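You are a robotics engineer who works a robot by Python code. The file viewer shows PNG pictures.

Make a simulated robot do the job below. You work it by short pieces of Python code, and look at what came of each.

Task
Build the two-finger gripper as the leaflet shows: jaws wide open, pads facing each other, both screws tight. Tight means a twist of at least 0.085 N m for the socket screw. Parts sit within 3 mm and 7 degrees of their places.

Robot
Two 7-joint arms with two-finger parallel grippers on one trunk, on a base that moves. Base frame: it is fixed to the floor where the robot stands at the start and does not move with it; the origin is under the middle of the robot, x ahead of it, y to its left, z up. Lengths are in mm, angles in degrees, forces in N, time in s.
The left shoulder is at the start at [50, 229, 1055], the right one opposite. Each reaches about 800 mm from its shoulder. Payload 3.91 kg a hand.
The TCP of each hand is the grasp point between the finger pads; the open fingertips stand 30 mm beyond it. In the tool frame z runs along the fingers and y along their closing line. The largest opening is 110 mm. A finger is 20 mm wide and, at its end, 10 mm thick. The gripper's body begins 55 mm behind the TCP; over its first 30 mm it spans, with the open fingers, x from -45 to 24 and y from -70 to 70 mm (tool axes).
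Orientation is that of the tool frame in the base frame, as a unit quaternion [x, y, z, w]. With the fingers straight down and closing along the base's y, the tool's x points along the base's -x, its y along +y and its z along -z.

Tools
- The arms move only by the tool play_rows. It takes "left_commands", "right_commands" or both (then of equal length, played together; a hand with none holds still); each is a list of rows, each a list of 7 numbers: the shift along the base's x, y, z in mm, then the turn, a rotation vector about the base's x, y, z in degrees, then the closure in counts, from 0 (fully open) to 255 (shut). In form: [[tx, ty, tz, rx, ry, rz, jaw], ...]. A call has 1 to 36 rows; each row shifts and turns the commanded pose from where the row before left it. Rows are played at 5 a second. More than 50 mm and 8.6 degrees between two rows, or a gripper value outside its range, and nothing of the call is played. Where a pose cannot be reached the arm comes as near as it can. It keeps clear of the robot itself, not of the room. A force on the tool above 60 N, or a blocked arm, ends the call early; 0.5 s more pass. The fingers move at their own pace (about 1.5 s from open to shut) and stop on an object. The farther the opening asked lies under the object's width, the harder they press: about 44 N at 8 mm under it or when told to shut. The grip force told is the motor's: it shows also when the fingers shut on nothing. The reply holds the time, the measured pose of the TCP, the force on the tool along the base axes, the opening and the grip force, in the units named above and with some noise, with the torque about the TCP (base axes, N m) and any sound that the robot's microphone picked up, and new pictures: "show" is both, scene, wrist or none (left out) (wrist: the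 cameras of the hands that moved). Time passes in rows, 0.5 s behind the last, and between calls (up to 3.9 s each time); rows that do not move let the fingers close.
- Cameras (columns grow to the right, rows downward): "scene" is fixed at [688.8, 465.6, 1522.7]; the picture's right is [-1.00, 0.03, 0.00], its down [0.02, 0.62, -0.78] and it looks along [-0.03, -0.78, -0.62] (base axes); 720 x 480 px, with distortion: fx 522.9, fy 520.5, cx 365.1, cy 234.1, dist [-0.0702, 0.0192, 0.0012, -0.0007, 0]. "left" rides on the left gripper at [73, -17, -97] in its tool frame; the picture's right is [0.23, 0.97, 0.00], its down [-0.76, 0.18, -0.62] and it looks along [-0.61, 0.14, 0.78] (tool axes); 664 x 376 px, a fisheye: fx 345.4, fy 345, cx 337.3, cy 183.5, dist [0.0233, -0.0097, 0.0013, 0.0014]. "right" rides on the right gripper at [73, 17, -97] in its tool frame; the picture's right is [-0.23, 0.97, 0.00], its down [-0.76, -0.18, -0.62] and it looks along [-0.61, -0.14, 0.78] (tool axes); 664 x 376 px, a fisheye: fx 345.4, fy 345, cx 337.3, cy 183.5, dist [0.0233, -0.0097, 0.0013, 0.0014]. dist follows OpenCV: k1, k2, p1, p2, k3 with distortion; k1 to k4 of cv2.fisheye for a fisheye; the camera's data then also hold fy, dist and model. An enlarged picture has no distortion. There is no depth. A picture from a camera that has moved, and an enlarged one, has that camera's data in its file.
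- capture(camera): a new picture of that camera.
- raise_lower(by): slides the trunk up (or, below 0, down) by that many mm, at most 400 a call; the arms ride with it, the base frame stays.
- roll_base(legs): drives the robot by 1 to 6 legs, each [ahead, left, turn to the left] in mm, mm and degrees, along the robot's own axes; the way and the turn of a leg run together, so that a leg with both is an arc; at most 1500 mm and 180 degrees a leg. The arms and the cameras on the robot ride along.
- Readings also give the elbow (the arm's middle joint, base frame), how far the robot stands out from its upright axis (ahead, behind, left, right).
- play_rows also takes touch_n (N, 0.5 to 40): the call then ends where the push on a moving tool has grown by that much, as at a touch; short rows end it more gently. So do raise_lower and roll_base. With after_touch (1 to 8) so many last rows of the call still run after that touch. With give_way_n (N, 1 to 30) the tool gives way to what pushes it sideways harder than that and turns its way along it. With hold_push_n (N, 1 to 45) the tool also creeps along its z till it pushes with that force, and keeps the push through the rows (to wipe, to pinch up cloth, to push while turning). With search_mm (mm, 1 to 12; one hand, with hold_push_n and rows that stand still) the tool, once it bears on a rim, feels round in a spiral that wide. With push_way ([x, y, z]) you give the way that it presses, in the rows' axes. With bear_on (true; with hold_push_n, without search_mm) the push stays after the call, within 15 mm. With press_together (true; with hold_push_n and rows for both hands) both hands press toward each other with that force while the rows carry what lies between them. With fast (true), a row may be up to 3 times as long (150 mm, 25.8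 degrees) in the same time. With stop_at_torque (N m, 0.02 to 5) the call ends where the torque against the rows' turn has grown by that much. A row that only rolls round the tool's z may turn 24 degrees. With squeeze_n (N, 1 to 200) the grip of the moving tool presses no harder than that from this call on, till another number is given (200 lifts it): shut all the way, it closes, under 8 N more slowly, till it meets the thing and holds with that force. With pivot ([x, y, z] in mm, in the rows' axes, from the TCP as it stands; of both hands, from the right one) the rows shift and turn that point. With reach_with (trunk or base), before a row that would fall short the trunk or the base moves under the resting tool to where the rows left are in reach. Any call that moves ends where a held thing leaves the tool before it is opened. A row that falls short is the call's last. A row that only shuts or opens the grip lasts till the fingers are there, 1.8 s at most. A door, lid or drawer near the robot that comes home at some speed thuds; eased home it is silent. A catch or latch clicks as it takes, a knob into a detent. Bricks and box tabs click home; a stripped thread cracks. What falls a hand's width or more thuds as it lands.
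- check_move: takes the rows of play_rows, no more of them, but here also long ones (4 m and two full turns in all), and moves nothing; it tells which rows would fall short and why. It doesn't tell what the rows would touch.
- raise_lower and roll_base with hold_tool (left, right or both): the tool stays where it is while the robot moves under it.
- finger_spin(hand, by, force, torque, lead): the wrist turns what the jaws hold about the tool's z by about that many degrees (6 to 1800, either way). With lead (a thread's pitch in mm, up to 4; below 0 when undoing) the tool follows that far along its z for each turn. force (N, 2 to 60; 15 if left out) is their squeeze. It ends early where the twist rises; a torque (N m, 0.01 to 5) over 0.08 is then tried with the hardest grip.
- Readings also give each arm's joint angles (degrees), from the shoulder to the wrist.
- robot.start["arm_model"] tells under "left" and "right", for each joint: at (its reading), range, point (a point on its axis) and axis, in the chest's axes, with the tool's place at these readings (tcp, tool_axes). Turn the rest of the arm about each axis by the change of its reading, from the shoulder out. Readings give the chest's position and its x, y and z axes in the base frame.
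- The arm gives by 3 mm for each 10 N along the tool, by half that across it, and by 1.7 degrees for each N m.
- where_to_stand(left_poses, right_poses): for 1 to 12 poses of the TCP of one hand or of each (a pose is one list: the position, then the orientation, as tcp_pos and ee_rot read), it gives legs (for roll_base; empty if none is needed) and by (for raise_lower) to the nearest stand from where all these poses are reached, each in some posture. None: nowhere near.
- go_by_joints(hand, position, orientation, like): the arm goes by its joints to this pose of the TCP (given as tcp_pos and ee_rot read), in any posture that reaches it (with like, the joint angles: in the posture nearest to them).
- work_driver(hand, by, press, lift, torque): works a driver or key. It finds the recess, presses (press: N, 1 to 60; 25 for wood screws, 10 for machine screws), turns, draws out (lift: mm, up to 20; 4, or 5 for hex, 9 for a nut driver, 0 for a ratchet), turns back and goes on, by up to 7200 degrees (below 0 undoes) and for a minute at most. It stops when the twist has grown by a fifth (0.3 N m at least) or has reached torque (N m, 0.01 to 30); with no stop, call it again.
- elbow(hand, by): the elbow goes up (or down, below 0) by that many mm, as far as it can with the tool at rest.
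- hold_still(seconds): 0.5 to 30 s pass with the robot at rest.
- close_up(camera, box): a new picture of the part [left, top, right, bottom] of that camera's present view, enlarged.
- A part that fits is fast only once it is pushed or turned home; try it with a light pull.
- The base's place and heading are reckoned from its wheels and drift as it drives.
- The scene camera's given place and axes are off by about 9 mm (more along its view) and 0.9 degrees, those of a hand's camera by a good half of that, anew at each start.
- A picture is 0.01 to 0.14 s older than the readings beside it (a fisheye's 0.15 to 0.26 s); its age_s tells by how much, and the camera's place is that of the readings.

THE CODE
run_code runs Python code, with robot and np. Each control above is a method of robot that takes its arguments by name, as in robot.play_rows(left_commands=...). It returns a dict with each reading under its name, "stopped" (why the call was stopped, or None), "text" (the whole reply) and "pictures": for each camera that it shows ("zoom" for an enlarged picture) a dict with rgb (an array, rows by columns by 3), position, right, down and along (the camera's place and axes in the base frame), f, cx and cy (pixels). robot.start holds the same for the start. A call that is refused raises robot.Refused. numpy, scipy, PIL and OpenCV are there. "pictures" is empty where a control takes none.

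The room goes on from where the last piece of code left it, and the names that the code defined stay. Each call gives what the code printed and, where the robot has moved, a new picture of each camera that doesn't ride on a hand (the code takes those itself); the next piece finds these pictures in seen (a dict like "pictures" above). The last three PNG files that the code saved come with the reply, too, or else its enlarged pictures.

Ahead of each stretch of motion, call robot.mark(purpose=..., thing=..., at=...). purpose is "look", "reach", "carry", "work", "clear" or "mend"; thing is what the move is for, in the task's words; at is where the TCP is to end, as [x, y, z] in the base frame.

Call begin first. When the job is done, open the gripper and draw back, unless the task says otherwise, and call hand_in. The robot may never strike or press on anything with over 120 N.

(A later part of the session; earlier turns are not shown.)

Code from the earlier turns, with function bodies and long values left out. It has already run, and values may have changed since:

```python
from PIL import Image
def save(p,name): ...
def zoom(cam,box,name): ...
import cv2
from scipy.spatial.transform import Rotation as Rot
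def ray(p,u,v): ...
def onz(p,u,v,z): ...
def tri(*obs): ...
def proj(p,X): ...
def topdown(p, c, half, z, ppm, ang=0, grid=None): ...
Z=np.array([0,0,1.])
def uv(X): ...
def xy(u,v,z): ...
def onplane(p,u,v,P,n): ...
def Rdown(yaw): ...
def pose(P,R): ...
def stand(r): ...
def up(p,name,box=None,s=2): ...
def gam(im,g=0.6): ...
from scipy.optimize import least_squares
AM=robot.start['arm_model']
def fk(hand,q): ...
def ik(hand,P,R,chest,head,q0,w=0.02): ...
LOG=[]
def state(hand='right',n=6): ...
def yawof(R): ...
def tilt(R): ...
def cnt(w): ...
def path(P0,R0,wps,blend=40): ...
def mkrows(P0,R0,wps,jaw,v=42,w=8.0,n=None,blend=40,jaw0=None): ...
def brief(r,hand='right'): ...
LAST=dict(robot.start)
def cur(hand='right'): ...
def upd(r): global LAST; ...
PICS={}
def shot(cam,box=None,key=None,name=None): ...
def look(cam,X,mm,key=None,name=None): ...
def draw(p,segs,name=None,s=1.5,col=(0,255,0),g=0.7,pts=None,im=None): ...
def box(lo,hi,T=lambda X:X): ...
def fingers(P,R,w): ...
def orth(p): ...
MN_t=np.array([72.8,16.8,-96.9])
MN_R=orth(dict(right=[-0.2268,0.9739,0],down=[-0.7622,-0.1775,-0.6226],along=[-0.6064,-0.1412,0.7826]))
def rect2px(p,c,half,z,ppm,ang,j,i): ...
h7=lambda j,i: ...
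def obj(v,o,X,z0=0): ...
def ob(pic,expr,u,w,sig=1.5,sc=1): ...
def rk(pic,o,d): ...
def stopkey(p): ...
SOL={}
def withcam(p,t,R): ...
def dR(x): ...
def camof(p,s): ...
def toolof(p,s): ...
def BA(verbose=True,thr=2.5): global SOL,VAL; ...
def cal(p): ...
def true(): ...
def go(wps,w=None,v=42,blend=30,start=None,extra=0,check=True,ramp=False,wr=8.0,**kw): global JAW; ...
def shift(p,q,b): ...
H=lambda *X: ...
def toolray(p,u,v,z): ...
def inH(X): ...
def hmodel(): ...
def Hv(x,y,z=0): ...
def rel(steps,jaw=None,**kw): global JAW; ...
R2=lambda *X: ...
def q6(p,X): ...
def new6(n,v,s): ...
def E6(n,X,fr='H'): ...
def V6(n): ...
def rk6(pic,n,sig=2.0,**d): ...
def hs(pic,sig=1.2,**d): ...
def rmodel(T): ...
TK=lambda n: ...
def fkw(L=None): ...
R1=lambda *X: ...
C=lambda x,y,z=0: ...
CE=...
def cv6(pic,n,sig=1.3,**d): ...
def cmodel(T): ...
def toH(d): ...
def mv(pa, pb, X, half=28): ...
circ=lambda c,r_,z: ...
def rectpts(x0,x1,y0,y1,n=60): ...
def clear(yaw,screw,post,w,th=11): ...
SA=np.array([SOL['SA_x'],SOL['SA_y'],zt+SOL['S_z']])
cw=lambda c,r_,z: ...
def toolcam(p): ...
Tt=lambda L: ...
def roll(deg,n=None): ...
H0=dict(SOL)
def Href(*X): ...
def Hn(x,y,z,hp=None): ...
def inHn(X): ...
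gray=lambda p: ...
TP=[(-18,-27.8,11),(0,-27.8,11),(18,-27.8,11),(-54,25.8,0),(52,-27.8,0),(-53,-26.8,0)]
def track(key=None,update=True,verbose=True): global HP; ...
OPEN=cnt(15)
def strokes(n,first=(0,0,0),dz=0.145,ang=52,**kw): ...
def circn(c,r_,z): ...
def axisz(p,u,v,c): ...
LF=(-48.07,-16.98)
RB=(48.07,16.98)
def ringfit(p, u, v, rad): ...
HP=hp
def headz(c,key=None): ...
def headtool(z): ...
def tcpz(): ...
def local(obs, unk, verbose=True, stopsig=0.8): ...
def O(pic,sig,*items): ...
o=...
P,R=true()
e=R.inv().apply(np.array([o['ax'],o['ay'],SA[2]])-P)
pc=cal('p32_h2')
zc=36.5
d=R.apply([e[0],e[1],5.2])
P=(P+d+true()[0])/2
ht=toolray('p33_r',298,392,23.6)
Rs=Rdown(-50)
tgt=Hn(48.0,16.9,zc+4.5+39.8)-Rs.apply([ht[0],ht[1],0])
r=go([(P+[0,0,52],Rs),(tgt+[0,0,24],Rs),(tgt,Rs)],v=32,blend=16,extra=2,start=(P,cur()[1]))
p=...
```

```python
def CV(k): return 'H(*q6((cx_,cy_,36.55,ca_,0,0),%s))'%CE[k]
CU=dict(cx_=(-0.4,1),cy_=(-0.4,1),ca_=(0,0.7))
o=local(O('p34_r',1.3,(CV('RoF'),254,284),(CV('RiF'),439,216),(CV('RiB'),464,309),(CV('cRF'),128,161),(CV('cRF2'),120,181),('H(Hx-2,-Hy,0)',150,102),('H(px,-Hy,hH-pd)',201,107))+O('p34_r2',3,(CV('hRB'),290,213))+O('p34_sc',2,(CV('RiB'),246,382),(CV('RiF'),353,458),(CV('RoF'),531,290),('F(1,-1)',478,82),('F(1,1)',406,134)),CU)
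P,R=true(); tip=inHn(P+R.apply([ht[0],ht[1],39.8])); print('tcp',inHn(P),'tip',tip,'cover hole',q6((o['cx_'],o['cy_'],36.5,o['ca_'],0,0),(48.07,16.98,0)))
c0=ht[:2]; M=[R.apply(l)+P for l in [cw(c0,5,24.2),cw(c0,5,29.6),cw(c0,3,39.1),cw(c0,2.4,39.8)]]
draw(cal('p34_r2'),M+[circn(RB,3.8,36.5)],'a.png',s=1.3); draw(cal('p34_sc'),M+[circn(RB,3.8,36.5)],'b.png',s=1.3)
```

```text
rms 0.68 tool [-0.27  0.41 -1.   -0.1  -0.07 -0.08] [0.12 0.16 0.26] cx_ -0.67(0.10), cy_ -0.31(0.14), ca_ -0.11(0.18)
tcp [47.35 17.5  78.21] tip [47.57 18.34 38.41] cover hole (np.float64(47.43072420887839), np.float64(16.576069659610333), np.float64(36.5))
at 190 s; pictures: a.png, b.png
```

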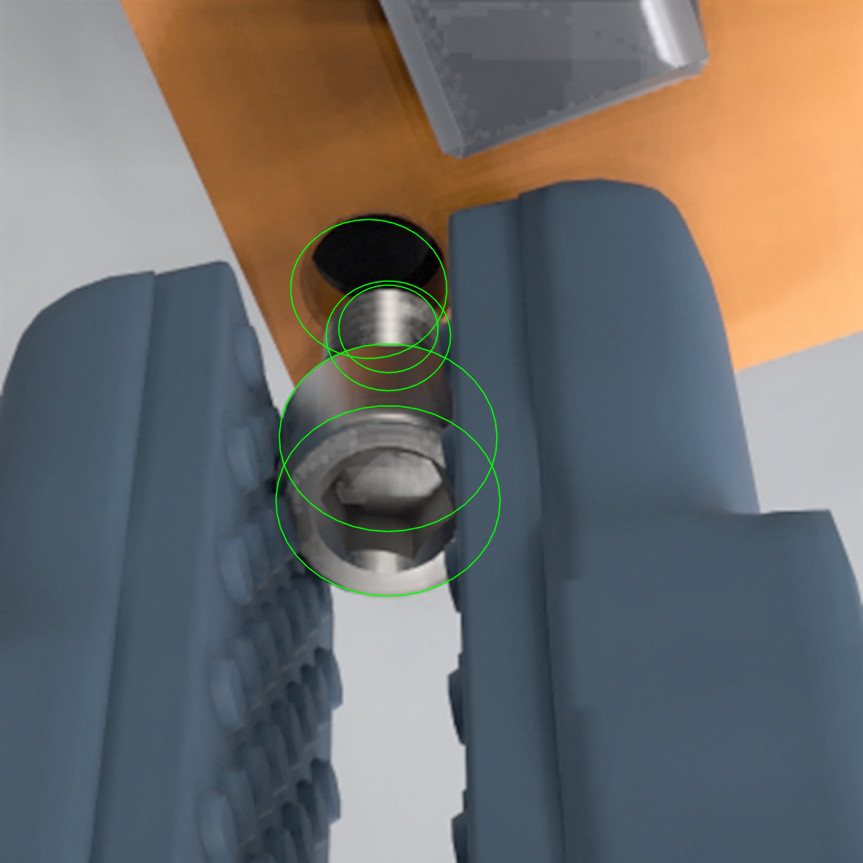

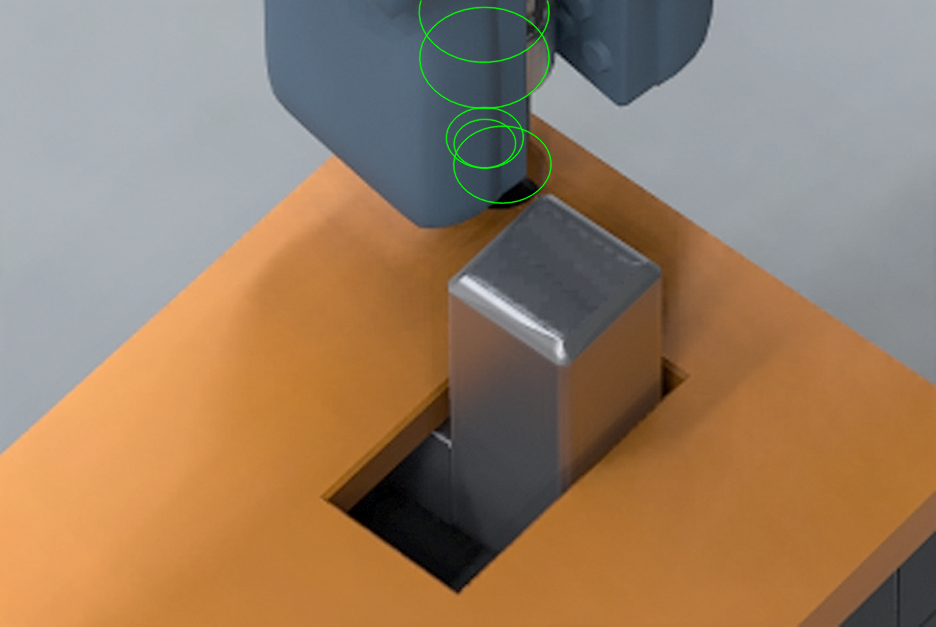

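```python
def Hw(x,y,z=0): return Rot.from_euler('z',H0['H_a']+HP[2],degrees=True).apply([x,y,z])
r=rel([Hw(0.1,-1.7,-0.3),(0,0,-0.3),(0,0,0)])
p=shot('right',[300,100,380,180],'p35_r2'); p=look('scene',Hn(42,10,zc+5),45,'p35_sc')
X=P+R.apply([9.66,-5.1,30]); ca,d,mx=mv('p34_sc','p35_sc',X,24)
dd=onz(cal('p34_sc'),*(ca+d),X[2]-0.6)-X; got=inHn(X+dd)-inHn(X); print(mx,got)
rest=np.array([0.1,-1.7,0])-got; rest[2]=0
if np.linalg.norm(rest)<2:
    r=rel([Hw(*rest)+[0,0,-0.4]]+[(0,0,-1)]*9,touch_n=3.5)
    track()
    p=shot('right',[300,100,380,180],'p36_r'); Image.fromarray(gam(p['rgb'],0.7)).save('a.png')
    p=look('scene',Hn(42,10,zc+5),45,'p36_sc'); Image.fromarray(gam(p['rgb'],0.7)).save('b.png')
    print(inHn(true()[0]))
```

```text
t 191.0 stop None P [677.4, -46.0, 929.0] yaw -49.65 tilt [0.26 0.01] F [1.0, -0.1, -0.6] M [0.02, -0.01, 0.0] w 8.4 gf 44.1 q [89.9, 33.2, -96.8, 93.7, -90.7, 83.0, -70.0] elbow [ 580.  110. 1155.]
   > right joints allow a turn about the tool's z of: [240.0, -100.0]
0.9978072047233582 [ 0.8  -1.56 -0.6 ]
t 193.3 stop stopped in row 9 (right hand): the force on the tool changed by as much as was asked; the commanded pose now lies on the row's line, as far along as the tool got P [676.0, -47.6, 925.5] yaw -49.65 tilt [0.15 0.06] F [-0.5, 0.2, 0.9] M [0.0, 0.03, 0.0] w 8.4 gf 44.4 q [89.5, 33.2, -97.0, 93.8, -91.1, 82.6, -69.9] elbow [ 580.  109. 1152.]
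   > right joints allow a turn about the tool's z of: [240.0, -100.0]
   > stopped in row 9 (right hand): the force on the tool changed by as much as was asked; the commanded pose now lies on the row's line, as far along as the tool got
housing [ 0.22 -0.53 -1.07] n 5 rms px 0.13
[48.67 14.19 75.29]
at 193 s; pictures: scene, a.png, b.png
```

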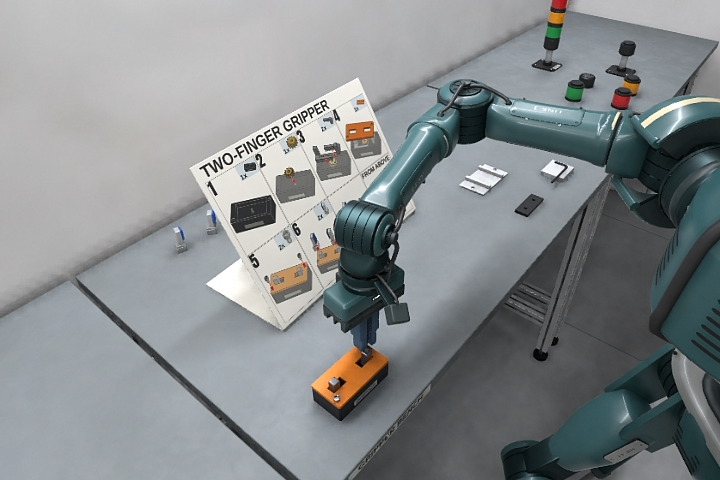

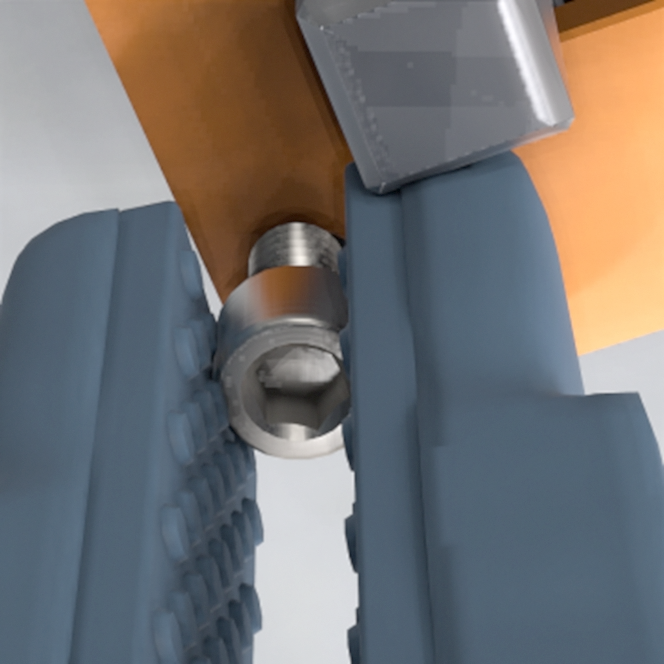

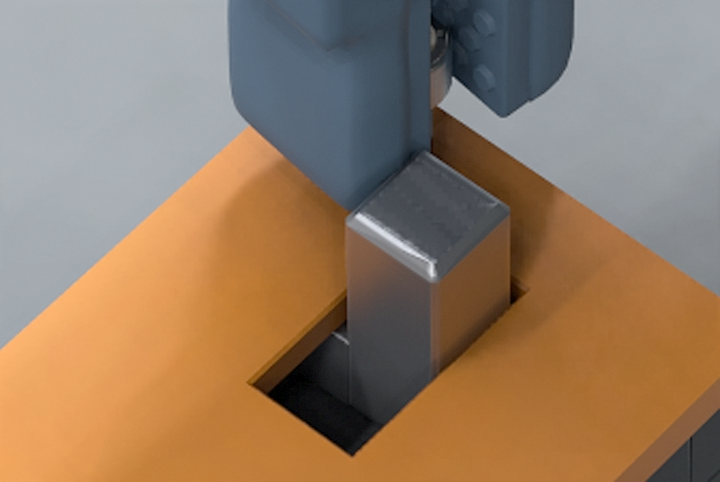

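```python
p=look('right',Hn(35,5,zc+5),85,'p36_w'); Image.fromarray(gam(p['rgb'],0.7)).save('a.png')
X=P+R.apply([9.66,-5.1,30]); ca,d,mx=mv('p35_sc','p36_sc',X+[0,0,-2],24); print(d,mx)
print(fkw(LOG[-2])-fkw(LOG[-3]),fkw()-fkw(LOG[-2]),[L['chest position'] for L in LOG[-3:]])
```

```text
[-5.99 14.99] 0.6322678923606873
[-1.88  1.26  0.  ] [-0.8   0.06 -4.19] [[193.8, 88.2, 1158.7], [193.8, 88.2, 1158.7], [193.7, 88.1, 1158.6]]
at 193 s; pictures: a.png
```

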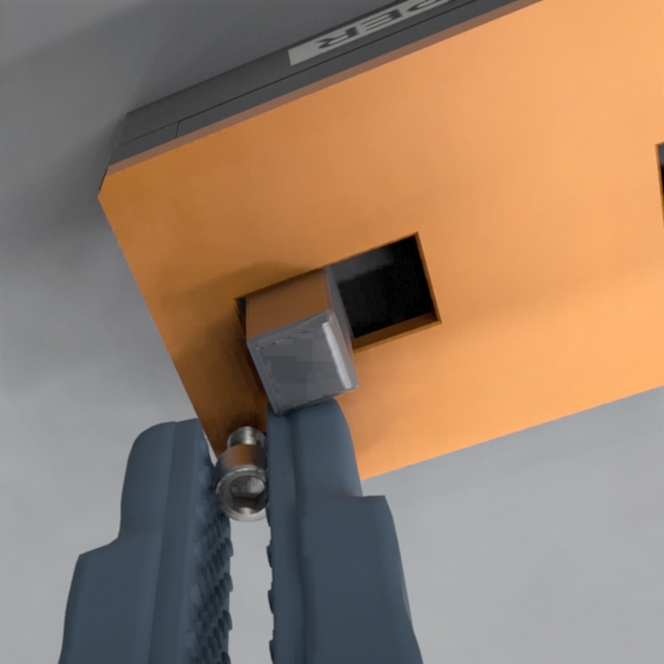

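```python
CU2=dict(cx_=(-0.67,0.3),cy_=(-0.31,0.3),ca_=(-0.11,0.3))
o=local(O('p36_w',1.3,(CV('RoF'),233,299),(CV('RiF'),418,232),(CV('RiB'),442,323),(CV('cRF'),106,175),(CV('cRF2'),98,196),(CV('LiF'),656,144),('H(Hx-2,-Hy,0)',127,113),('H(px,-Hy,hH-pd)',179,122))+O('p36_sc',2,(CV('RiB'),246,382),(CV('RiF'),353,458),(CV('RoF'),531,290),('F(1,-1)',502,119)),CU2)
P,R=true(); tip=inHn(P+R.apply([ht[0]-0.2,ht[1]-0.15,39.6])); print('tcp',inHn(P),'tip',tip,'cover hole',q6((o['cx_'],o['cy_'],36.5,o['ca_'],0,0),(48.07,16.98,0)))
```

```text
rms 0.62 tool [ 0.76  1.15 -0.64  0.   -0.09 -0.06] [0.12 0.14 0.27] cx_ -0.70(0.10), cy_ -0.25(0.11), ca_ -0.24(0.14)
tcp [47.7  14.5  74.57] tip [48.1  15.5  34.97] cover hole (np.float64(47.44658836503667), np.float64(16.52571426147957), np.float64(36.5))
at 193 s; pictures: none, as the robot has not moved
```

```python
r=rel([Hw(-0.4,1.2,0.2),(0,0,-0.3)]+[(0,0,-1)]*7,touch_n=3.5)
track()
p=shot('right',[300,100,380,180],'p37_r'); Image.fromarray(gam(p['rgb'],0.7)).save('a.png')
p=look('scene',Hn(42,10,zc+5),45,'p37_sc'); Image.fromarray(gam(p['rgb'],0.7)).save('b.png')
p=look('right',Hn(35,5,zc+5),85,'p37_w'); Image.fromarray(gam(p['rgb'],0.7)).save('c.png')
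print(inHn(true()[0]))
```

```text
t 195.7 stop stopped in row 9 (right hand): the force on the tool changed by as much as was asked; the commanded pose now lies on the row's line, as far along as the tool got P [677.4, -46.9, 919.8] yaw -49.65 tilt [0.26 0.01] F [-0.2, -0.6, -0.5] M [0.04, -0.01, 0.01] w 8.4 gf 43.7 q [89.0, 33.1, -97.2, 93.3, -91.5, 82.2, -70.1] elbow [ 580.  111. 1150.]
   > right joints allow a turn about the tool's z of: [240.0, -100.0]
   > stopped in row 9 (right hand): the force on the tool changed by as much as was asked; the commanded pose now lies on the row's line, as far along as the tool got
housing [-0.65 -1.25 -1.64] n 6 rms px 8.25
[47.76 17.46 69.63]
at 196 s; pictures: scene, a.png, b.png, c.png
```

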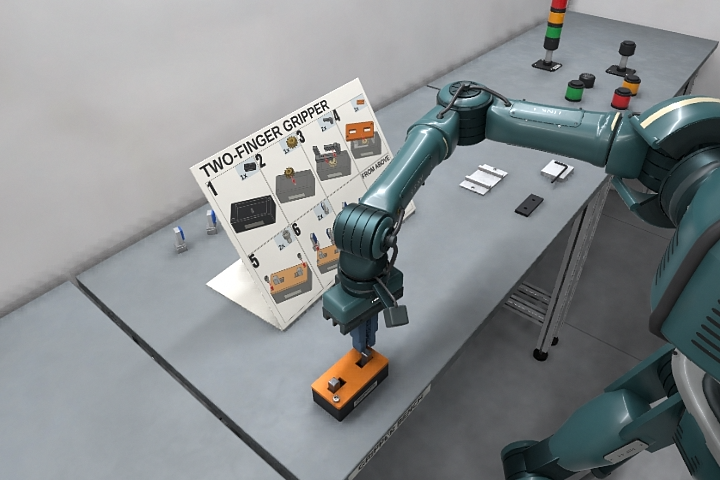

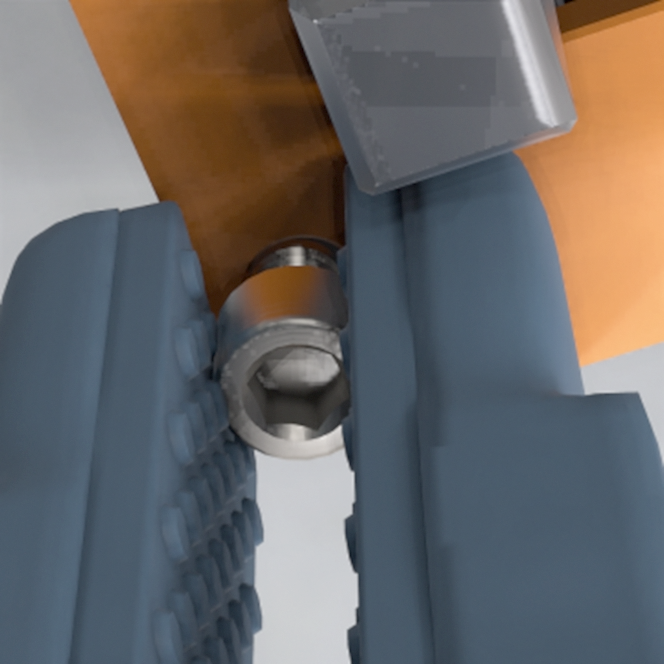

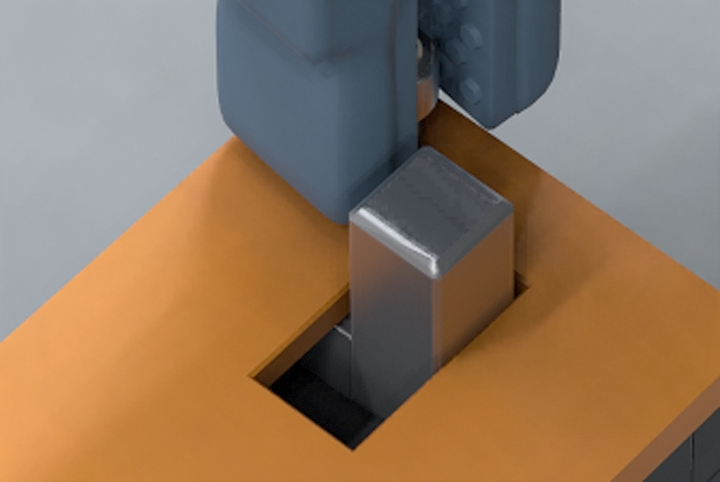

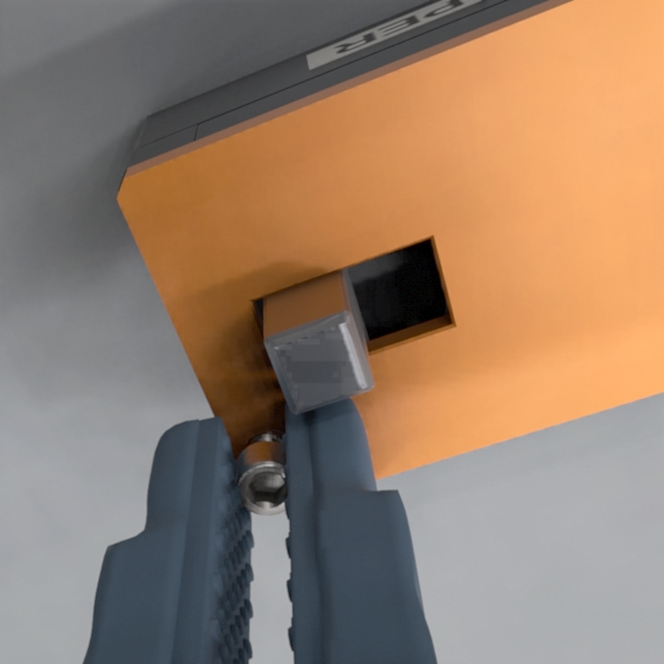

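```python
TP=TP[:5]; track()
YAW0=-51.
robot.mark(purpose='work',thing='second screw',at=list(cur()[0]))
JAW=255
r=rel([(0,0,-0.8)]+roll(52,4)+[(0,0,0)]*3)
track(); hz=headz(RB,'cur'); print(hz,tcpz()); save(PICS['cur'],'a.png'); print(headtool(tcpz()-hz[0]))
shot('right',[300,100,380,180],None,'b.png')
```

```text
housing [-0.61 -1.21 -1.56] n 5 rms px 0.44
t 197.4 stop None P [677.2, -47.0, 919.7] yaw -102.18 tilt [0.43 0.2 ] F [0.3, 0.1, -1.0] M [-0.04, -0.02, 0.01] w 8.4 gf 44.4 q [88.0, 33.3, -95.8, 93.5, -92.4, 82.9, -17.8] elbow [ 576.  109. 1148.]
   > right joints allow a turn about the tool's z of: [190.0, -150.0]
housing [-0.6  -1.23 -1.53] n 5 rms px 0.19
(46.73, array([ 0.4, -0. ]), 0.78) 69.67769604850946
(array([-0.3 , -0.16, 22.95]), 0.96)
at 197 s; pictures: scene, a.png, b.png
```

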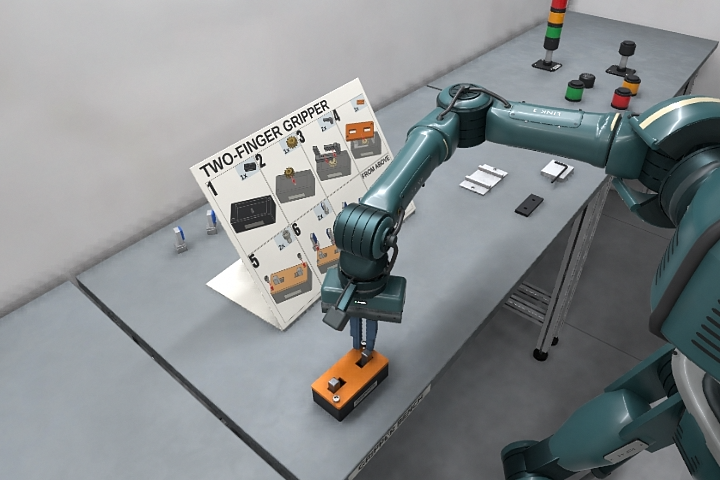

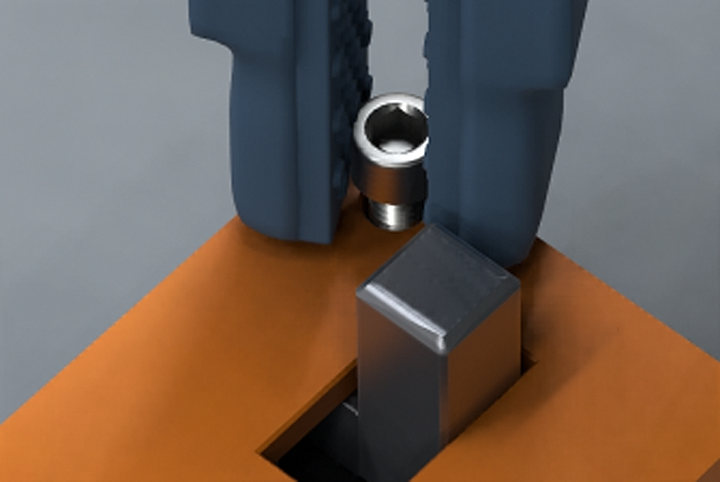

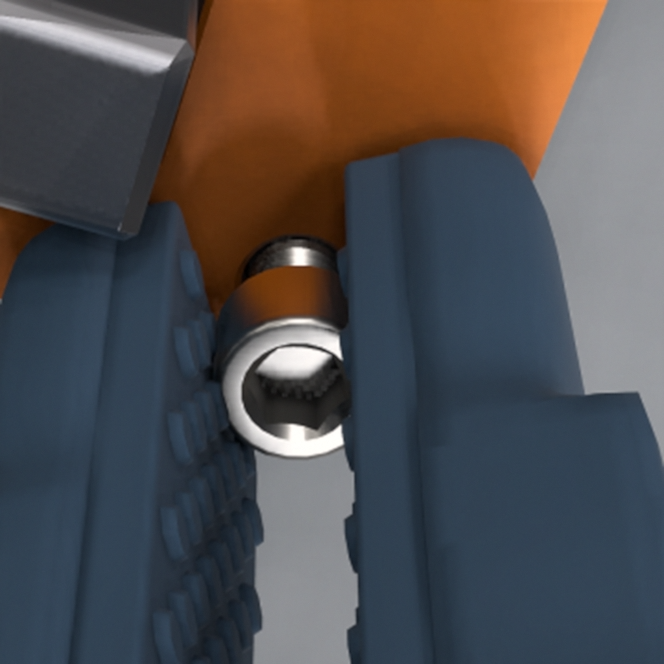

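```python
p=cal('cur'); HT2=gray(p)[92:170,350:422].copy(); HT2f=p['f']
def headz2(key=None):
    p=cal(look('scene',Hn(*RB,zc+5),30,key)); s=HT2f/p['f']; B=cv2.resize(gray(p),None,fx=s,fy=s,interpolation=cv2.INTER_CUBIC)
    R_=cv2.matchTemplate(B,HT2,cv2.TM_CCOEFF_NORMED); _,mx,_,(j,i)=cv2.minMaxLoc(R_)
    return axisz(p,(j+394-350+0.5)/s-0.5,(i+131-92+0.5)/s-0.5,RB)+(round(mx,2),)
print(headz2())
first=np.zeros(3); nst=1
for k in range(4):
    r=strokes(3,first=first,dz=0.1 if tcpz()>68.5 else 0.0); nst+=3
    track(); hz=headz2('cur'); ht=headtool(tcpz()-hz[0]); print('strokes',nst,'head',hz,'tcp z',round(tcpz(),2),'in tool',ht)
    first=cur()[1].apply([ht[0][0]*0.6,0,0]) if abs(ht[0][0])>0.8 and ht[1]>0.8 else np.zeros(3)
    if r['stopped'] or abs(HP[2])>4 or hz[0]<43.6 or hz[2]<0.7: break
save(PICS['cur'],'a.png'); shot('right',[300,100,380,180],None,'b.png')
```

```text
(46.58, array([ 2.4, -0. ]), 1.0)
t 206.1 stop None P [678.1, -47.4, 920.2] yaw -102.75 tilt [0.27 0.21] F [-0.7, -0.1, 0.3] M [-0.04, -0.02, 0.0] w 8.7 gf 43.9 q [87.2, 33.3, -95.4, 93.4, -93.0, 82.9, -17.2] elbow [ 576.  109. 1148.]
   > right joints allow a turn about the tool's z of: [190.0, -150.0]
housing [-0.36 -0.94 -1.55] n 5 rms px 0.59
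strokes 4 head (46.14, array([ 1.8, -0. ]), 0.98) tcp z 69.72 in tool (array([-0.89, -0.3 , 23.58]), 0.95)
t 214.9 stop None P [677.1, -47.5, 918.8] yaw -103.07 tilt [0.52 0.27] F [0.2, -0.4, 0.2] M [-0.06, -0.07, -0.02] w 8.1 gf 44.0 q [87.1, 33.4, -95.4, 93.5, -93.1, 82.7, -17.0] elbow [ 579.  108. 1147.]
   > right joints allow a turn about the tool's z of: [190.0, -150.0]
housing [-0.44 -0.9  -1.61] n 5 rms px 0.82
strokes 7 head (45.74, array([ 0.6, -0. ]), 0.98) tcp z 68.15 in tool (array([-0.36, -0.17, 22.41]), 0.97)
t 223.5 stop None P [677.6, -47.6, 920.2] yaw -103.07 tilt [ 0.32 -0.04] F [-1.4, -1.9, 3.3] M [-0.12, 0.02, 0.01] w 8.5 gf 44.0 q [88.5, 33.3, -96.3, 93.5, -92.0, 82.7, -16.8] elbow [ 581.  106. 1150.]
   > right joints allow a turn about the tool's z of: [190.0, -150.0]
housing [-1.09 -1.09 -1.79] n 5 rms px 0.44
strokes 10 head (45.23, array([ 0.8, -0. ]), 0.98) tcp z 69.44 in tool (array([ 0.49, -0.21, 24.21]), 0.94)
t 232.0 stop None P [677.4, -48.1, 919.3] yaw -102.66 tilt [0.18 0.14] F [-0.4, -0.2, 0.3] M [-0.03, 0.05, -0.02] w 8.5 gf 43.3 q [87.8, 33.2, -95.7, 93.1, -92.4, 83.0, -17.4] elbow [ 579.  109. 1146.]
   > right joints allow a turn about the tool's z of: [190.0, -150.0]
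housing [-0.7  -0.3  -1.61] n 5 rms px 0.56
strokes 13 head (44.77, array([ 2.8, -0. ]), 0.97) tcp z 68.81 in tool (array([-0.64, -0.24, 24.04]), 0.96)
at 232 s; pictures: scene, a.png, b.png
```

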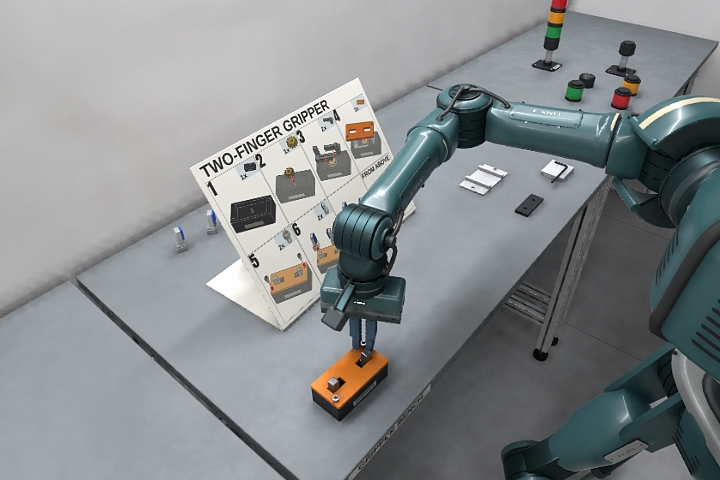

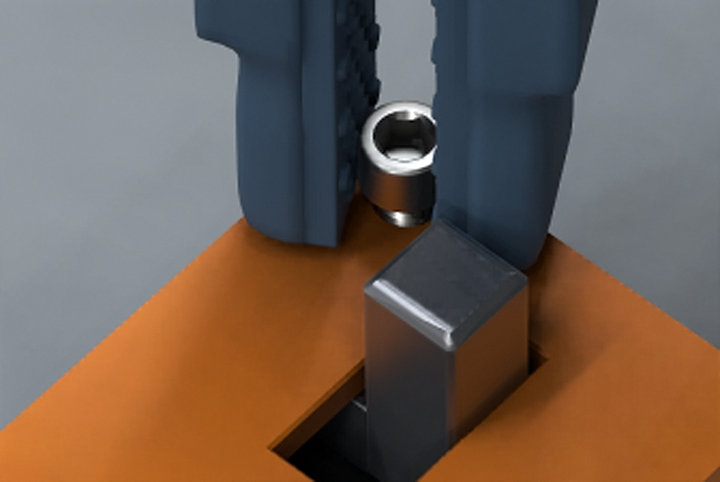

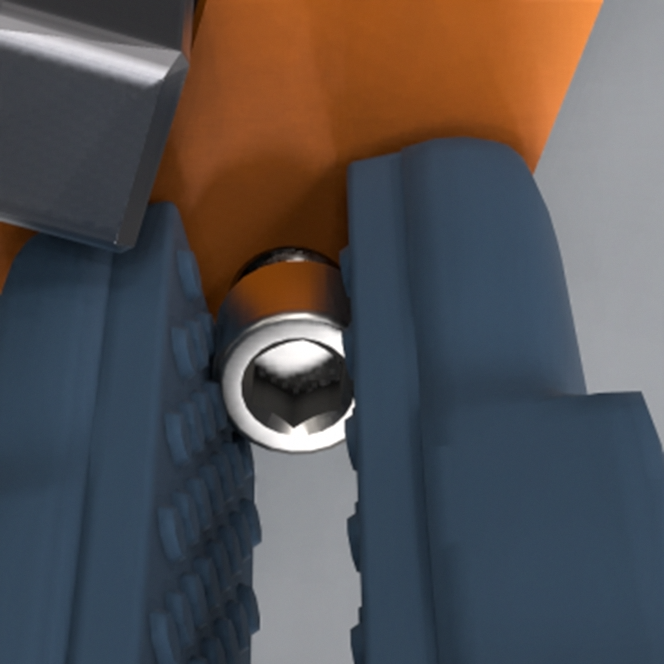

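```python
for k in range(3):
    r=strokes(3,first=first,dz=0.12 if tcpz()>68.3 else 0.0); nst+=3
    track(); hz=headz2('cur'); ht=headtool(tcpz()-hz[0]); print('strokes',nst,'head',hz,'tcp z',round(tcpz(),2),'in tool',ht)
    first=cur()[1].apply([ht[0][0]*0.6,0,0]) if abs(ht[0][0])>0.8 and ht[1]>0.8 else np.zeros(3)
    if r['stopped'] or abs(HP[2])>4 or hz[0]<43.5 or hz[2]<0.7: break
save(PICS['cur'],'a.png')
def Rtilt(az,down):
    a=np.radians(az); d=np.radians(down); f=np.array([np.cos(a),np.sin(a),0]); z=f*np.cos(d)-Z*np.sin(d); y=np.array([-np.sin(a),np.cos(a),0]); return Rot.from_matrix(np.c_[np.cross(y,z),y,z])
azl=H0['H_a']+HP[2]+90; RL=Rtilt(azl,14)
cont=Hn(-2,-14,zc+6)                      # lower corner of the fingertips
PLt=cont-RL.apply([10,0,30]); print(PLt,uv(PLt))
Pl,Rl=cur('left'); print(Pl,LAST['left_joint angles'])
rl=mkrows(Pl,Rl,[(PLt-Hw(0,110,-25),RL),(PLt+[0,0,6],RL),(PLt,RL)],255,v=36,w=7.5,blend=40)
print(len(rl),robot.check_move(left_commands=rl)['text'])
q,e,pts=ik('left',PLt,RL,np.array(LAST['chest position']),-0.3,np.array(LAST['left_joint angles'])); print(q,e,[uv(x).round(0) for x in pts[[1,3,5]]])
```

```text
t 240.6 stop None P [678.1, -46.7, 917.9] yaw -103.24 tilt [ 0.16 -0.02] F [-0.2, -1.0, 0.4] M [0.01, -0.01, 0.03] w 8.2 gf 43.9 q [88.7, 33.1, -96.8, 93.2, -91.7, 82.5, -16.7] elbow [ 580.  110. 1147.]
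   > right joints allow a turn about the tool's z of: [190.0, -150.0]
housing [-0.66 -0.52 -1.92] n 5 rms px 0.49
strokes 16 head (44.4, array([ 2.3, -0. ]), 0.99) tcp z 67.56 in tool (array([-0.36, -0.17, 23.16]), 0.96)
t 249.2 stop None P [678.1, -46.7, 918.1] yaw -103.07 tilt [ 0.48 -0.06] F [0.6, -0.5, -0.7] M [-0.01, -0.01, -0.05] w 8.7 gf 43.9 q [88.6, 33.2, -96.7, 93.4, -92.0, 82.4, -16.8] elbow [ 580.  110. 1147.]
   > right joints allow a turn about the tool's z of: [190.0, -150.0]
housing [-0.4  -0.24 -1.84] n 5 rms px 0.32
strokes 19 head (43.91, array([ 2.2, -0. ]), 0.98) tcp z 67.78 in tool (array([-0.83, -0.17, 23.87]), 0.95)
t 257.8 stop None P [678.5, -47.2, 919.1] yaw -102.91 tilt [0.34 0.12] F [0.1, -0.6, 0.3] M [-0.02, -0.03, -0.02] w 8.2 gf 44.1 q [87.4, 33.2, -96.0, 93.1, -92.8, 82.5, -17.2] elbow [ 580.  111. 1148.]
   > right joints allow a turn about the tool's z of: [190.0, -150.0]
housing [ 0.18  0.31 -1.7 ] n 5 rms px 0.47
strokes 22 head (43.46, array([ 2.6, -0. ]), 0.96) tcp z 68.01 in tool (array([-1.08, -0.1 , 24.55]), 0.99)
[670.3   27.24 909.75] [490.41 457.75 909.75]
[ 489.6  431.  1032. ] [104.3, 89.8, -90.6, 133.6, -80.4, 99.8, -135.2]
17 left hand would fall short: row 4, 5, 6, 7, 8, 9, 10, 11, 12 (row 4: joint 4 at its end (1 is at the shoulder); short by 7.0 mm and 2.0 degrees; another posture of the arm reaches the last pose; with reach_with the robot looks for a place from which the rows are in reach)
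[  17.41   13.67  -43.77  107.08 -164.     33.81 -172.  ] 13.847994073962907 [array([ -21.,  400., 1162.]), array([ 20., 514., 876.]), array([307., 478., 958.])]
at 258 s; pictures: scene, a.png
```

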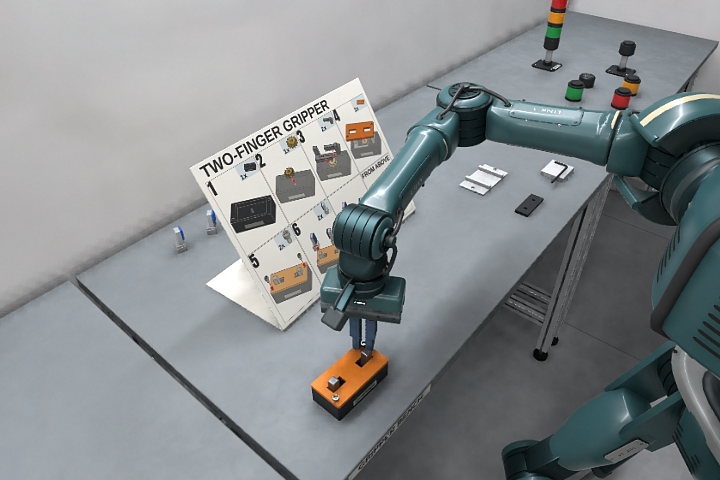

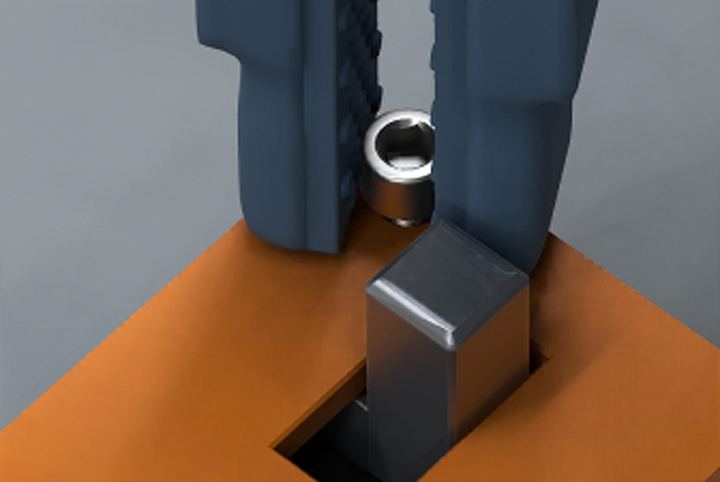

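```python
SC=cal(shot('scene'))
D=[((699,-2.6,915.7),-57.6,(372,350)),((535.6,-309,895),-146.5,(401,192)),((702.4,-0.2,935.6),-131.3,(288,323)),((718.5,46,920.2),-100.1,(299,384)),((561.6,-104.5,1113.2),-0.3,(527,132)),((675.6,-27.9,927.3),-41.5,(407,320))]
r_=least_squares(lambda x:np.concatenate([proj(SC,np.array(P_)+Rdown(y).apply(x))[0]-q for P_,y,q in D]),[80,17,-110]); print('camera box',r_.x,r_.fun.round(0))
D=[((561.6,-104.5,1113.2),-0.3,(428,152)),((368.7,-191.7,1112.9),0,(556,118)),((523.2,262.5,1115.1),0,(545,405))]
r_=least_squares(lambda x:np.concatenate([proj(SC,np.array(P_)+Rdown(y).apply(x))[0]-q for P_,y,q in D]),[-60,0,-110]); print('connector',r_.x,r_.fun.round(0))
ch=np.array(LAST['chest position']); ql=np.array(LAST['left_joint angles']); lo,hi=np.array(AM['left']['range']).T
rng=np.random.default_rng(0)
for daz in (0,-25):
 for down in (14,35):
  for ro in (0,90,180,-90):
    RL=Rtilt(azl+daz,down)*Rot.from_euler('z',ro,degrees=True); Pt=cont+[0,0,10]-RL.apply([0,0,30])
    q,e,pts=ik('left',Pt,RL,ch,-0.3,ql)
    print(daz,down,ro,'cam dir',uv(RL.apply([1,0,0])).round(1),q.round(0),round(e,1),'elbow',uv(pts[3]).round(0))
```

```text
camera box [  79.68   18.38 -112.47] [-1.  0. -3.  2. -0.  0.  1. -1. -0. -1. -1. -0.]
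connector [-32.58  -4.51 -73.9 ] [ 0. -1.  1.  1. -1.  0.]
0 14 0 cam dir [-0.2  0.  -1. ] [  17.   14.  -44.  108. -164.   34. -172.] 13.8 elbow [ 18. 514. 876.]
0 14 90 cam dir [ 0.  1. -0.] [  96.   16. -117.  109. -164.   46. -172.] 103.0 elbow [ 163.  649. 1183.]
0 14 180 cam dir [ 0.2 -0.   1. ] [  52.   28.  -87.  108.  -19.  -38. -101.] 0.0 elbow [ 64. 643. 989.]
0 14 -90 cam dir [-0. -1. -0.] [  69.   27. -106.  108.  -25.  -44. -170.] 0.0 elbow [ 101.  664. 1053.]
0 35 0 cam dir [-0.6  0.  -0.8] [  67.   25.  -90.  109. -158.   51. -121.] 0.0 elbow [ 109.  658. 1048.]
0 35 90 cam dir [ 0.  1. -0.] [  96.   17. -122.  109. -164.   41. -172.] 2.5 elbow [ 161.  650. 1186.]
0 35 180 cam dir [ 0.6 -0.   0.8] [  28.    9.  -46.  109. -162.   66.   14.] 0.0 elbow [ 75. 530. 897.]
0 35 -90 cam dir [-0. -1. -0.] [  48.   22.  -69.  109. -158.   58.  -51.] 0.0 elbow [ 87. 620. 972.]
-25 14 0 cam dir [-0.2  0.1 -1. ] [  62.   33.  -92.   97. -124.    1. -172.] 0.0 elbow [  61.  671. 1034.]
-25 14 90 cam dir [ 0.5  0.9 -0. ] [ 103.   18. -125.   98. -164.    6. -172.] 127.7 elbow [ 151.  652. 1220.]
-25 14 180 cam dir [ 0.2 -0.1  1. ] [ 63.  33. -93.  97. -30.  -0. -85.] 0.0 elbow [  63.  672. 1037.]
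-25 14 -90 cam dir [-0.5 -0.9 -0. ] [  64.   33.  -94.   97.  -73.   -1. -132.] 0.0 elbow [  64.  673. 1041.]
-25 35 0 cam dir [-0.5  0.3 -0.8] [  72.   30.  -92.  100. -114.   28. -172.] 0.0 elbow [  93.  676. 1075.]
-25 35 90 cam dir [ 0.5  0.9 -0. ] [ 109.   12. -135.   98. -164.    4. -172.] 39.6 elbow [ 169.  630. 1250.]
-25 35 180 cam dir [ 0.5 -0.3  0.8] [  49.   25.  -62.  100. -119.   47.   -8.] 0.0 elbow [ 75. 632. 979.]
-25 35 -90 cam dir [-0.5 -0.9 -0. ] [  60.   29.  -77.  100. -116.   37.  -90.] 0.0 elbow [  81.  660. 1026.]
at 258 s; pictures: none, as the robot has not moved
```

```python
from scipy.spatial import cKDTree
def boxpts(lo,hi,d=6):
    g=[np.linspace(a,b,max(2,int((b-a)/d)+1)) for a,b in zip(lo,hi)]; G=np.stack(np.meshgrid(*g),-1).reshape(-1,3)
    m=np.any((np.abs(G-lo)<1e-6)|(np.abs(G-hi)<1e-6),1); return G[m]
def sph(c,r_,n=400):
    v=rng.normal(size=(n,3)); return np.array(c)+r_*v/np.linalg.norm(v,axis=1)[:,None]
def handpts(side,w):
    s=1 if side=='right' else -1
    return np.r_[boxpts(np.array([-10,-w/2-11,8]),np.array([10,w/2+11,30]),3),boxpts(np.array([-12,-w/2-16,-55]),np.array([12,w/2+16,8]),4),boxpts(np.array([-25,-70,-85]),np.array([25,70,-55])),boxpts(np.array([-47,-28,-100]),np.array([-20,22,-55])),boxpts(np.array([-42,-55,-140]),np.array([42,55,-85])),sph((0,0,-190),62),boxpts(np.array([52,s*18-28,-140]),np.array([108,s*18+28,-85]))]
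HR=handpts('right',15); HL=handpts('left',0)
sweep={n:cKDTree(np.concatenate([Rdown(y).apply(HR)+Hn(*c,67.5) for y in np.linspace(-48,-106,14)])) for n,c in (('LF',LF),('RB',RB))}
def leftpose(daz,down,ro,x,y=-14):
    RL=Rtilt(azl+daz,down)*Rot.from_euler('z',ro,degrees=True); F=RL.apply(boxpts(np.array([-10,-10,8]),np.array([10,10,30]),20)); tipc=RL.apply([0,0,30])
    Pt=Hn(x,y,zc)-tipc; Pt[2]=Hn(0,0,zc)[2]-F[:,2].min(); return Pt,RL
for daz,down,ro in [(0,35,0),(0,25,0),(0,28,-20),(0,14,180),(0,8,180),(0,14,-90),(0,10,-90),(0,14,-120),(0,14,-135),(15,14,180),(25,14,180),(15,14,-90),(-15,30,0)]:
  for x in (0,):
    Pt,RL=leftpose(daz,down,ro,x); X=RL.apply(HL)+Pt; Xu=np.array([uv(a) for a in X]); m=Xu[:,0]>440
    q,e,pts=ik('left',Pt,RL,ch,-0.3,ql)
    print(daz,down,ro,x,'clear',[round(sweep[n].query(X)[0].min()) for n in sweep],'table',round(Xu[m,2].min()-850),'edge',round(446-Xu[Xu[:,2]<852,0].max()) if (Xu[:,2]<852).any() else None,q.round(0),round(e,1))
```

```text
0 35 0 0 clear [0, 2] table 37 edge None [  66.   25.  -90.  108. -159.   50. -120.] 0.0
0 25 0 0 clear [1, 18] table 37 edge 78 [  20.   10.  -43.  109. -164.   51. -172.] 7.5
0 28 -20 0 clear [1, 2] table 36 edge None [  25.   13.  -48.  109. -164.   55. -145.] 5.1
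0 14 180 0 clear [1, 12] table 37 edge None [  50.   28.  -86.  107.  -20.  -38. -102.] 0.0
0 8 180 0 clear [1, 24] table 37 edge None [  41.   27.  -78.  105.  -32.  -32. -100.] 0.0
0 14 -90 0 clear [1, 15] table 36 edge 27 [  67.   26. -106.  107.  -26.  -44. -170.] 0.0
0 10 -90 0 clear [3, 22] table 35 edge 23 [  60.   27. -100.  106.  -34.  -42. -170.] 0.0
0 14 -120 0 clear [1, 10] table 36 edge 30 [  63.   28. -100.  108.  -24.  -42. -147.] 0.0
0 14 -135 0 clear [1, 9] table 36 edge None [  60.   28.  -97.  108.  -23.  -41. -135.] 0.0
15 14 180 0 clear [11, 4] table 37 edge None [  37.   19.  -76.  108.  -26.  -55. -110.] 0.0
25 14 180 0 clear [11, 2] table 28 edge None [  26.   10.  -67.  105.  -36.  -61. -117.] 0.0
15 14 -90 0 clear [5, 12] table 36 edge 20 [  64.   19. -105.  108.  -21.  -66. -172.] 0.0
-15 30 0 0 clear [0, 10] table 37 edge None [  61.   30.  -85.  105. -145.   31. -146.] 0.0
at 258 s; pictures: none, as the robot has not moved
```

```python
sweep['LF2']=cKDTree(np.concatenate([Rdown(y).apply(HR)+Hn(*LF,67.5) for y in np.linspace(-228,-286,14)]))
sweep['RB2']=cKDTree(np.concatenate([Rdown(y).apply(HR)+Hn(*RB,67.5) for y in np.linspace(-228,-286,14)]))
sweep['turn']=cKDTree(np.concatenate([Rdown(-103-126*s).apply(HR)+Hn(48-96*s,17-34*s,92) for s in np.linspace(0,1,24)]))
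print(list(sweep))
for daz,down,ro in [(0,10,180),(0,8,180),(0,10,-90),(0,10,-110),(0,10,-135),(-10,10,-90),(-10,10,180),(-10,10,-110)]:
  for x in (0,-6):
    Pt,RL=leftpose(daz,down,ro,x,-17); X=RL.apply(HL)+Pt; Xu=np.array([uv(a) for a in X]); m=Xu[:,0]>440
    q,e,pts=ik('left',Pt,RL,ch,-0.3,ql)
    print(daz,down,ro,x,'clear',[round(sweep[n].query(X)[0].min()) for n in sweep],'table',round(Xu[m,2].min()-850),'edge',round(446-Xu[Xu[:,2]<852,0].max()) if (Xu[:,2]<852).any() else None,q.round(0),round(e,1))
for y in (-229,-283): print(ik('right',Hn(*LF,67.5),Rdown(y),ch,-0.3,np.r_[LAST['right_joint angles'][:6],120])[:2])
```

```text
['LF', 'RB', 'LF2', 'RB2', 'turn']
0 10 180 0 clear [2, 23, 11, 26, 5] table 37 edge None [  44.   28.  -81.  107.  -28.  -34. -101.] 0.0
0 10 180 -6 clear [2, 24, 5, 29, 4] table 37 edge None [  44.   29.  -81.  106.  -28.  -33. -100.] 0.0
0 8 180 0 clear [2, 26, 11, 26, 5] table 37 edge None [  40.   28.  -78.  106.  -32.  -32. -100.] 0.0
0 8 180 -6 clear [2, 28, 6, 30, 5] table 37 edge None [  41.   28.  -78.  105.  -32.  -31. -100.] 0.0
0 10 -90 0 clear [3, 22, 3, 26, 4] table 35 edge 26 [  60.   28. -100.  107.  -34.  -42. -170.] 0.0
0 10 -90 -6 clear [3, 22, 3, 30, 3] table 35 edge 26 [  60.   29. -100.  106.  -34.  -41. -170.] 0.0
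0 10 -110 0 clear [3, 15, 3, 28, 1] table 34 edge 27 [  57.   28.  -96.  107.  -32.  -41. -154.] 0.0
0 10 -110 -6 clear [2, 16, 2, 32, 1] table 34 edge 27 [  58.   29.  -97.  107.  -33.  -40. -154.] 0.0
0 10 -135 0 clear [1, 20, 1, 27, 1] table 35 edge 28 [  53.   29.  -92.  107.  -31.  -39. -135.] 0.0
0 10 -135 -6 clear [1, 20, 1, 30, 1] table 35 edge 28 [  54.   29.  -92.  107.  -31.  -38. -134.] 0.0
-10 10 -90 0 clear [2, 23, 2, 28, 3] table 35 edge 19 [  63.   31. -102.  104.  -42.  -28. -161.] 0.0
-10 10 -90 -6 clear [2, 23, 2, 31, 3] table 35 edge 19 [  63.   31. -101.  103.  -43.  -27. -160.] 0.0
-10 10 180 0 clear [1, 25, 7, 28, 4] table 37 edge None [ 50.  32. -85. 104. -29. -20. -95.] 0.0
-10 10 180 -6 clear [1, 26, 3, 31, 4] table 37 edge None [ 50.  32. -85. 103. -29. -20. -95.] 0.0
-10 10 -110 0 clear [1, 16, 1, 29, 1] table 34 edge 25 [  61.   31.  -99.  104.  -39.  -26. -145.] 0.0
-10 10 -110 -6 clear [1, 17, 1, 33, 1] table 34 edge 25 [  61.   32.  -98.  104.  -40.  -25. -144.] 0.0
(array([ 86.62,  14.19, -95.06,  72.9 , -91.4 ,  83.41, 107.64]), np.float64(0.006082962868249767))
(array([ 86.4 ,  14.22, -94.7 ,  72.9 , -91.7 ,  83.64, 161.62]), np.float64(0.004798311806786609))
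at 258 s; pictures: none, as the robot has not moved
```

```python
Pt,RL=leftpose(0,9,180,8,-17); X=RL.apply(HL)+Pt
sweep['turn']=cKDTree(np.concatenate([Rdown(-103-126*s).apply(HR)+Hn(48-96*max(0,2*s-1),17-34*max(0,2*s-1),110) for s in np.linspace(0,1,24)]))
print([(n,round(sweep[n].query(X)[0].min())) for n in sweep],Pt,inHn(Pt))
Ppre=Pt+Hw(0,-85,22)
qp,e,pts=ik('left',Ppre,RL,ch,-0.3,np.array([44,28,-81,107,-28,-34,-101.])); print(qp,e)
rt=cKDTree(cur()[1].apply(HR)+cur()[0])
for s in np.linspace(0,1,9):
    q=ql+(qp-ql)*s; p,r_,pts=fk('left',q); p=p+ch; X=HL@r_.T+p; Xu=np.array([uv(a) for a in X])
    print(round(s,2),uv(p).round(0),'max u',round(Xu[:,0].max()),'min z',round(Xu[:,2].min()),'to right hand',round(rt.query(X)[0].min()),'elbow',uv(pts[3]+ch).round(0))
```

```text
[('LF', 9), ('RB', 23), ('LF2', 18), ('RB2', 23), ('turn', 24)] [659.14  23.95 901.36] [  8.   -46.63  51.07]
[  37.82   40.76  -81.39  124.73  -32.74  -39.18 -100.95] 0.002587490269200339
0.0 [  87.  647. 1032.] max u 155 min z 1002 to right hand 354 elbow [-209.  648. 1167.]
0.12 [ 151.  603. 1010.] max u 205 min z 978 to right hand 294 elbow [-181.  667. 1168.]
0.25 [208. 552. 999.] max u 251 min z 967 to right hand 242 elbow [-151.  682. 1159.]
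0.38 [258. 504. 999.] max u 290 min z 970 to right hand 200 elbow [-122.  693. 1142.]
0.5 [ 303.  468. 1004.] max u 333 min z 960 to right hand 149 elbow [ -94.  698. 1116.]
0.62 [ 342.  449. 1007.] max u 374 min z 950 to right hand 105 elbow [ -70.  696. 1083.]
0.75 [374. 445. 997.] max u 407 min z 938 to right hand 75 elbow [ -50.  686. 1047.]
0.88 [394. 449. 970.] max u 426 min z 917 to right hand 61 elbow [ -36.  668. 1007.]
1.0 [398. 453. 923.] max u 429 min z 886 to right hand 77 elbow [-28. 642. 969.]
at 258 s; pictures: none, as the robot has not moved
```

```python
z=cur()[1].as_matrix()[:,2]; back=YAW0-yawof(cur()[1])
r=rel([(0,0,0,0,0,0,OPEN)]+[(0,0,0,*(-z*back/3),OPEN)]*3)
robot.mark(purpose='reach',thing='housing',at=list(Pt))
r=upd(robot.go_by_joints(hand='left',position=[float(x) for x in Ppre],orientation=[float(x) for x in RL.as_quat()],like=[float(x) for x in qp])); brief(r,'left'); brief(r)
```

```text
t 259.3 stop None P [678.4, -47.0, 919.2] yaw -50.57 tilt [0.25 0.26] F [0.4, 0.4, 0.5] M [0.0, 0.01, 0.02] w 15.3 gf 0.1 q [87.3, 33.3, -95.8, 93.0, -92.7, 82.4, -69.6] elbow [ 581.  109. 1148.]
   > right joints allow a turn about the tool's z of: [240.0, -100.0]
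t 262.9 stop None P [596.6, 81.8, 923.6] yaw 138.10 tilt [ 41.44 -38.58] F [0.0, 1.0, -0.7] M [0.04, -0.02, -0.01] w 110.2 gf 0.0 q [37.3, 40.7, -80.8, 124.4, -32.9, -38.7, -101.0] elbow [-26. 642. 967.]
t 262.9 stop None P [678.3, -47.1, 918.7] yaw -50.93 tilt [0.15 0.31] F [0.1, 0.2, 0.1] M [0.0, -0.03, 0.01] w 15.3 gf 0.1 q [87.8, 33.2, -96.7, 93.0, -92.3, 81.8, -69.3] elbow [ 582.  108. 1150.]
at 263 s; pictures: scene
```

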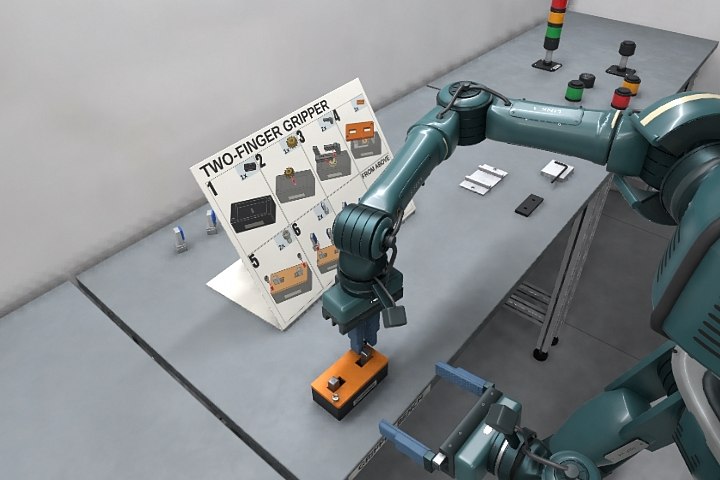

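```python
track()
Pt,RL=leftpose(0,9,180,8,-17)
Pl,Rl=cur('left'); LJ=cnt(4)
rl=mkrows(Pl,Rl,[(Pt+Hw(0,-25,12),RL),(Pt+[0,0,4],RL)],LJ,v=13,blend=15)+[[0,0,0,0,0,0,LJ]]
print(len(rl),robot.check_move(left_commands=rl)['text'])
r=upd(robot.play_rows(left_commands=rl)); brief(r,'left'); print(inHn(cur('left')[0]))
look('scene',Hn(0,-20,zc+5),130,None,'a.png'); shot('left',None,None,'b.png')
```

```text
housing [ 0.23  0.33 -1.69] n 5 rms px 0.78
10 every row is in reach
t 265.0 stop None P [660.2, 23.2, 904.5] yaw 136.62 tilt [ 41.52 -38.42] F [0.1, -0.5, -0.2] M [0.03, 0.0, 0.0] w 3.7 gf 0.0 q [42.5, 27.3, -80.6, 107.2, -29.4, -34.9, -101.3] elbow [ 45. 622. 958.]
   > left joints allow a turn about the tool's z of: [130.0, -170.0]
[  7.77 -45.37  54.21]
at 265 s; pictures: scene, a.png, b.png
```

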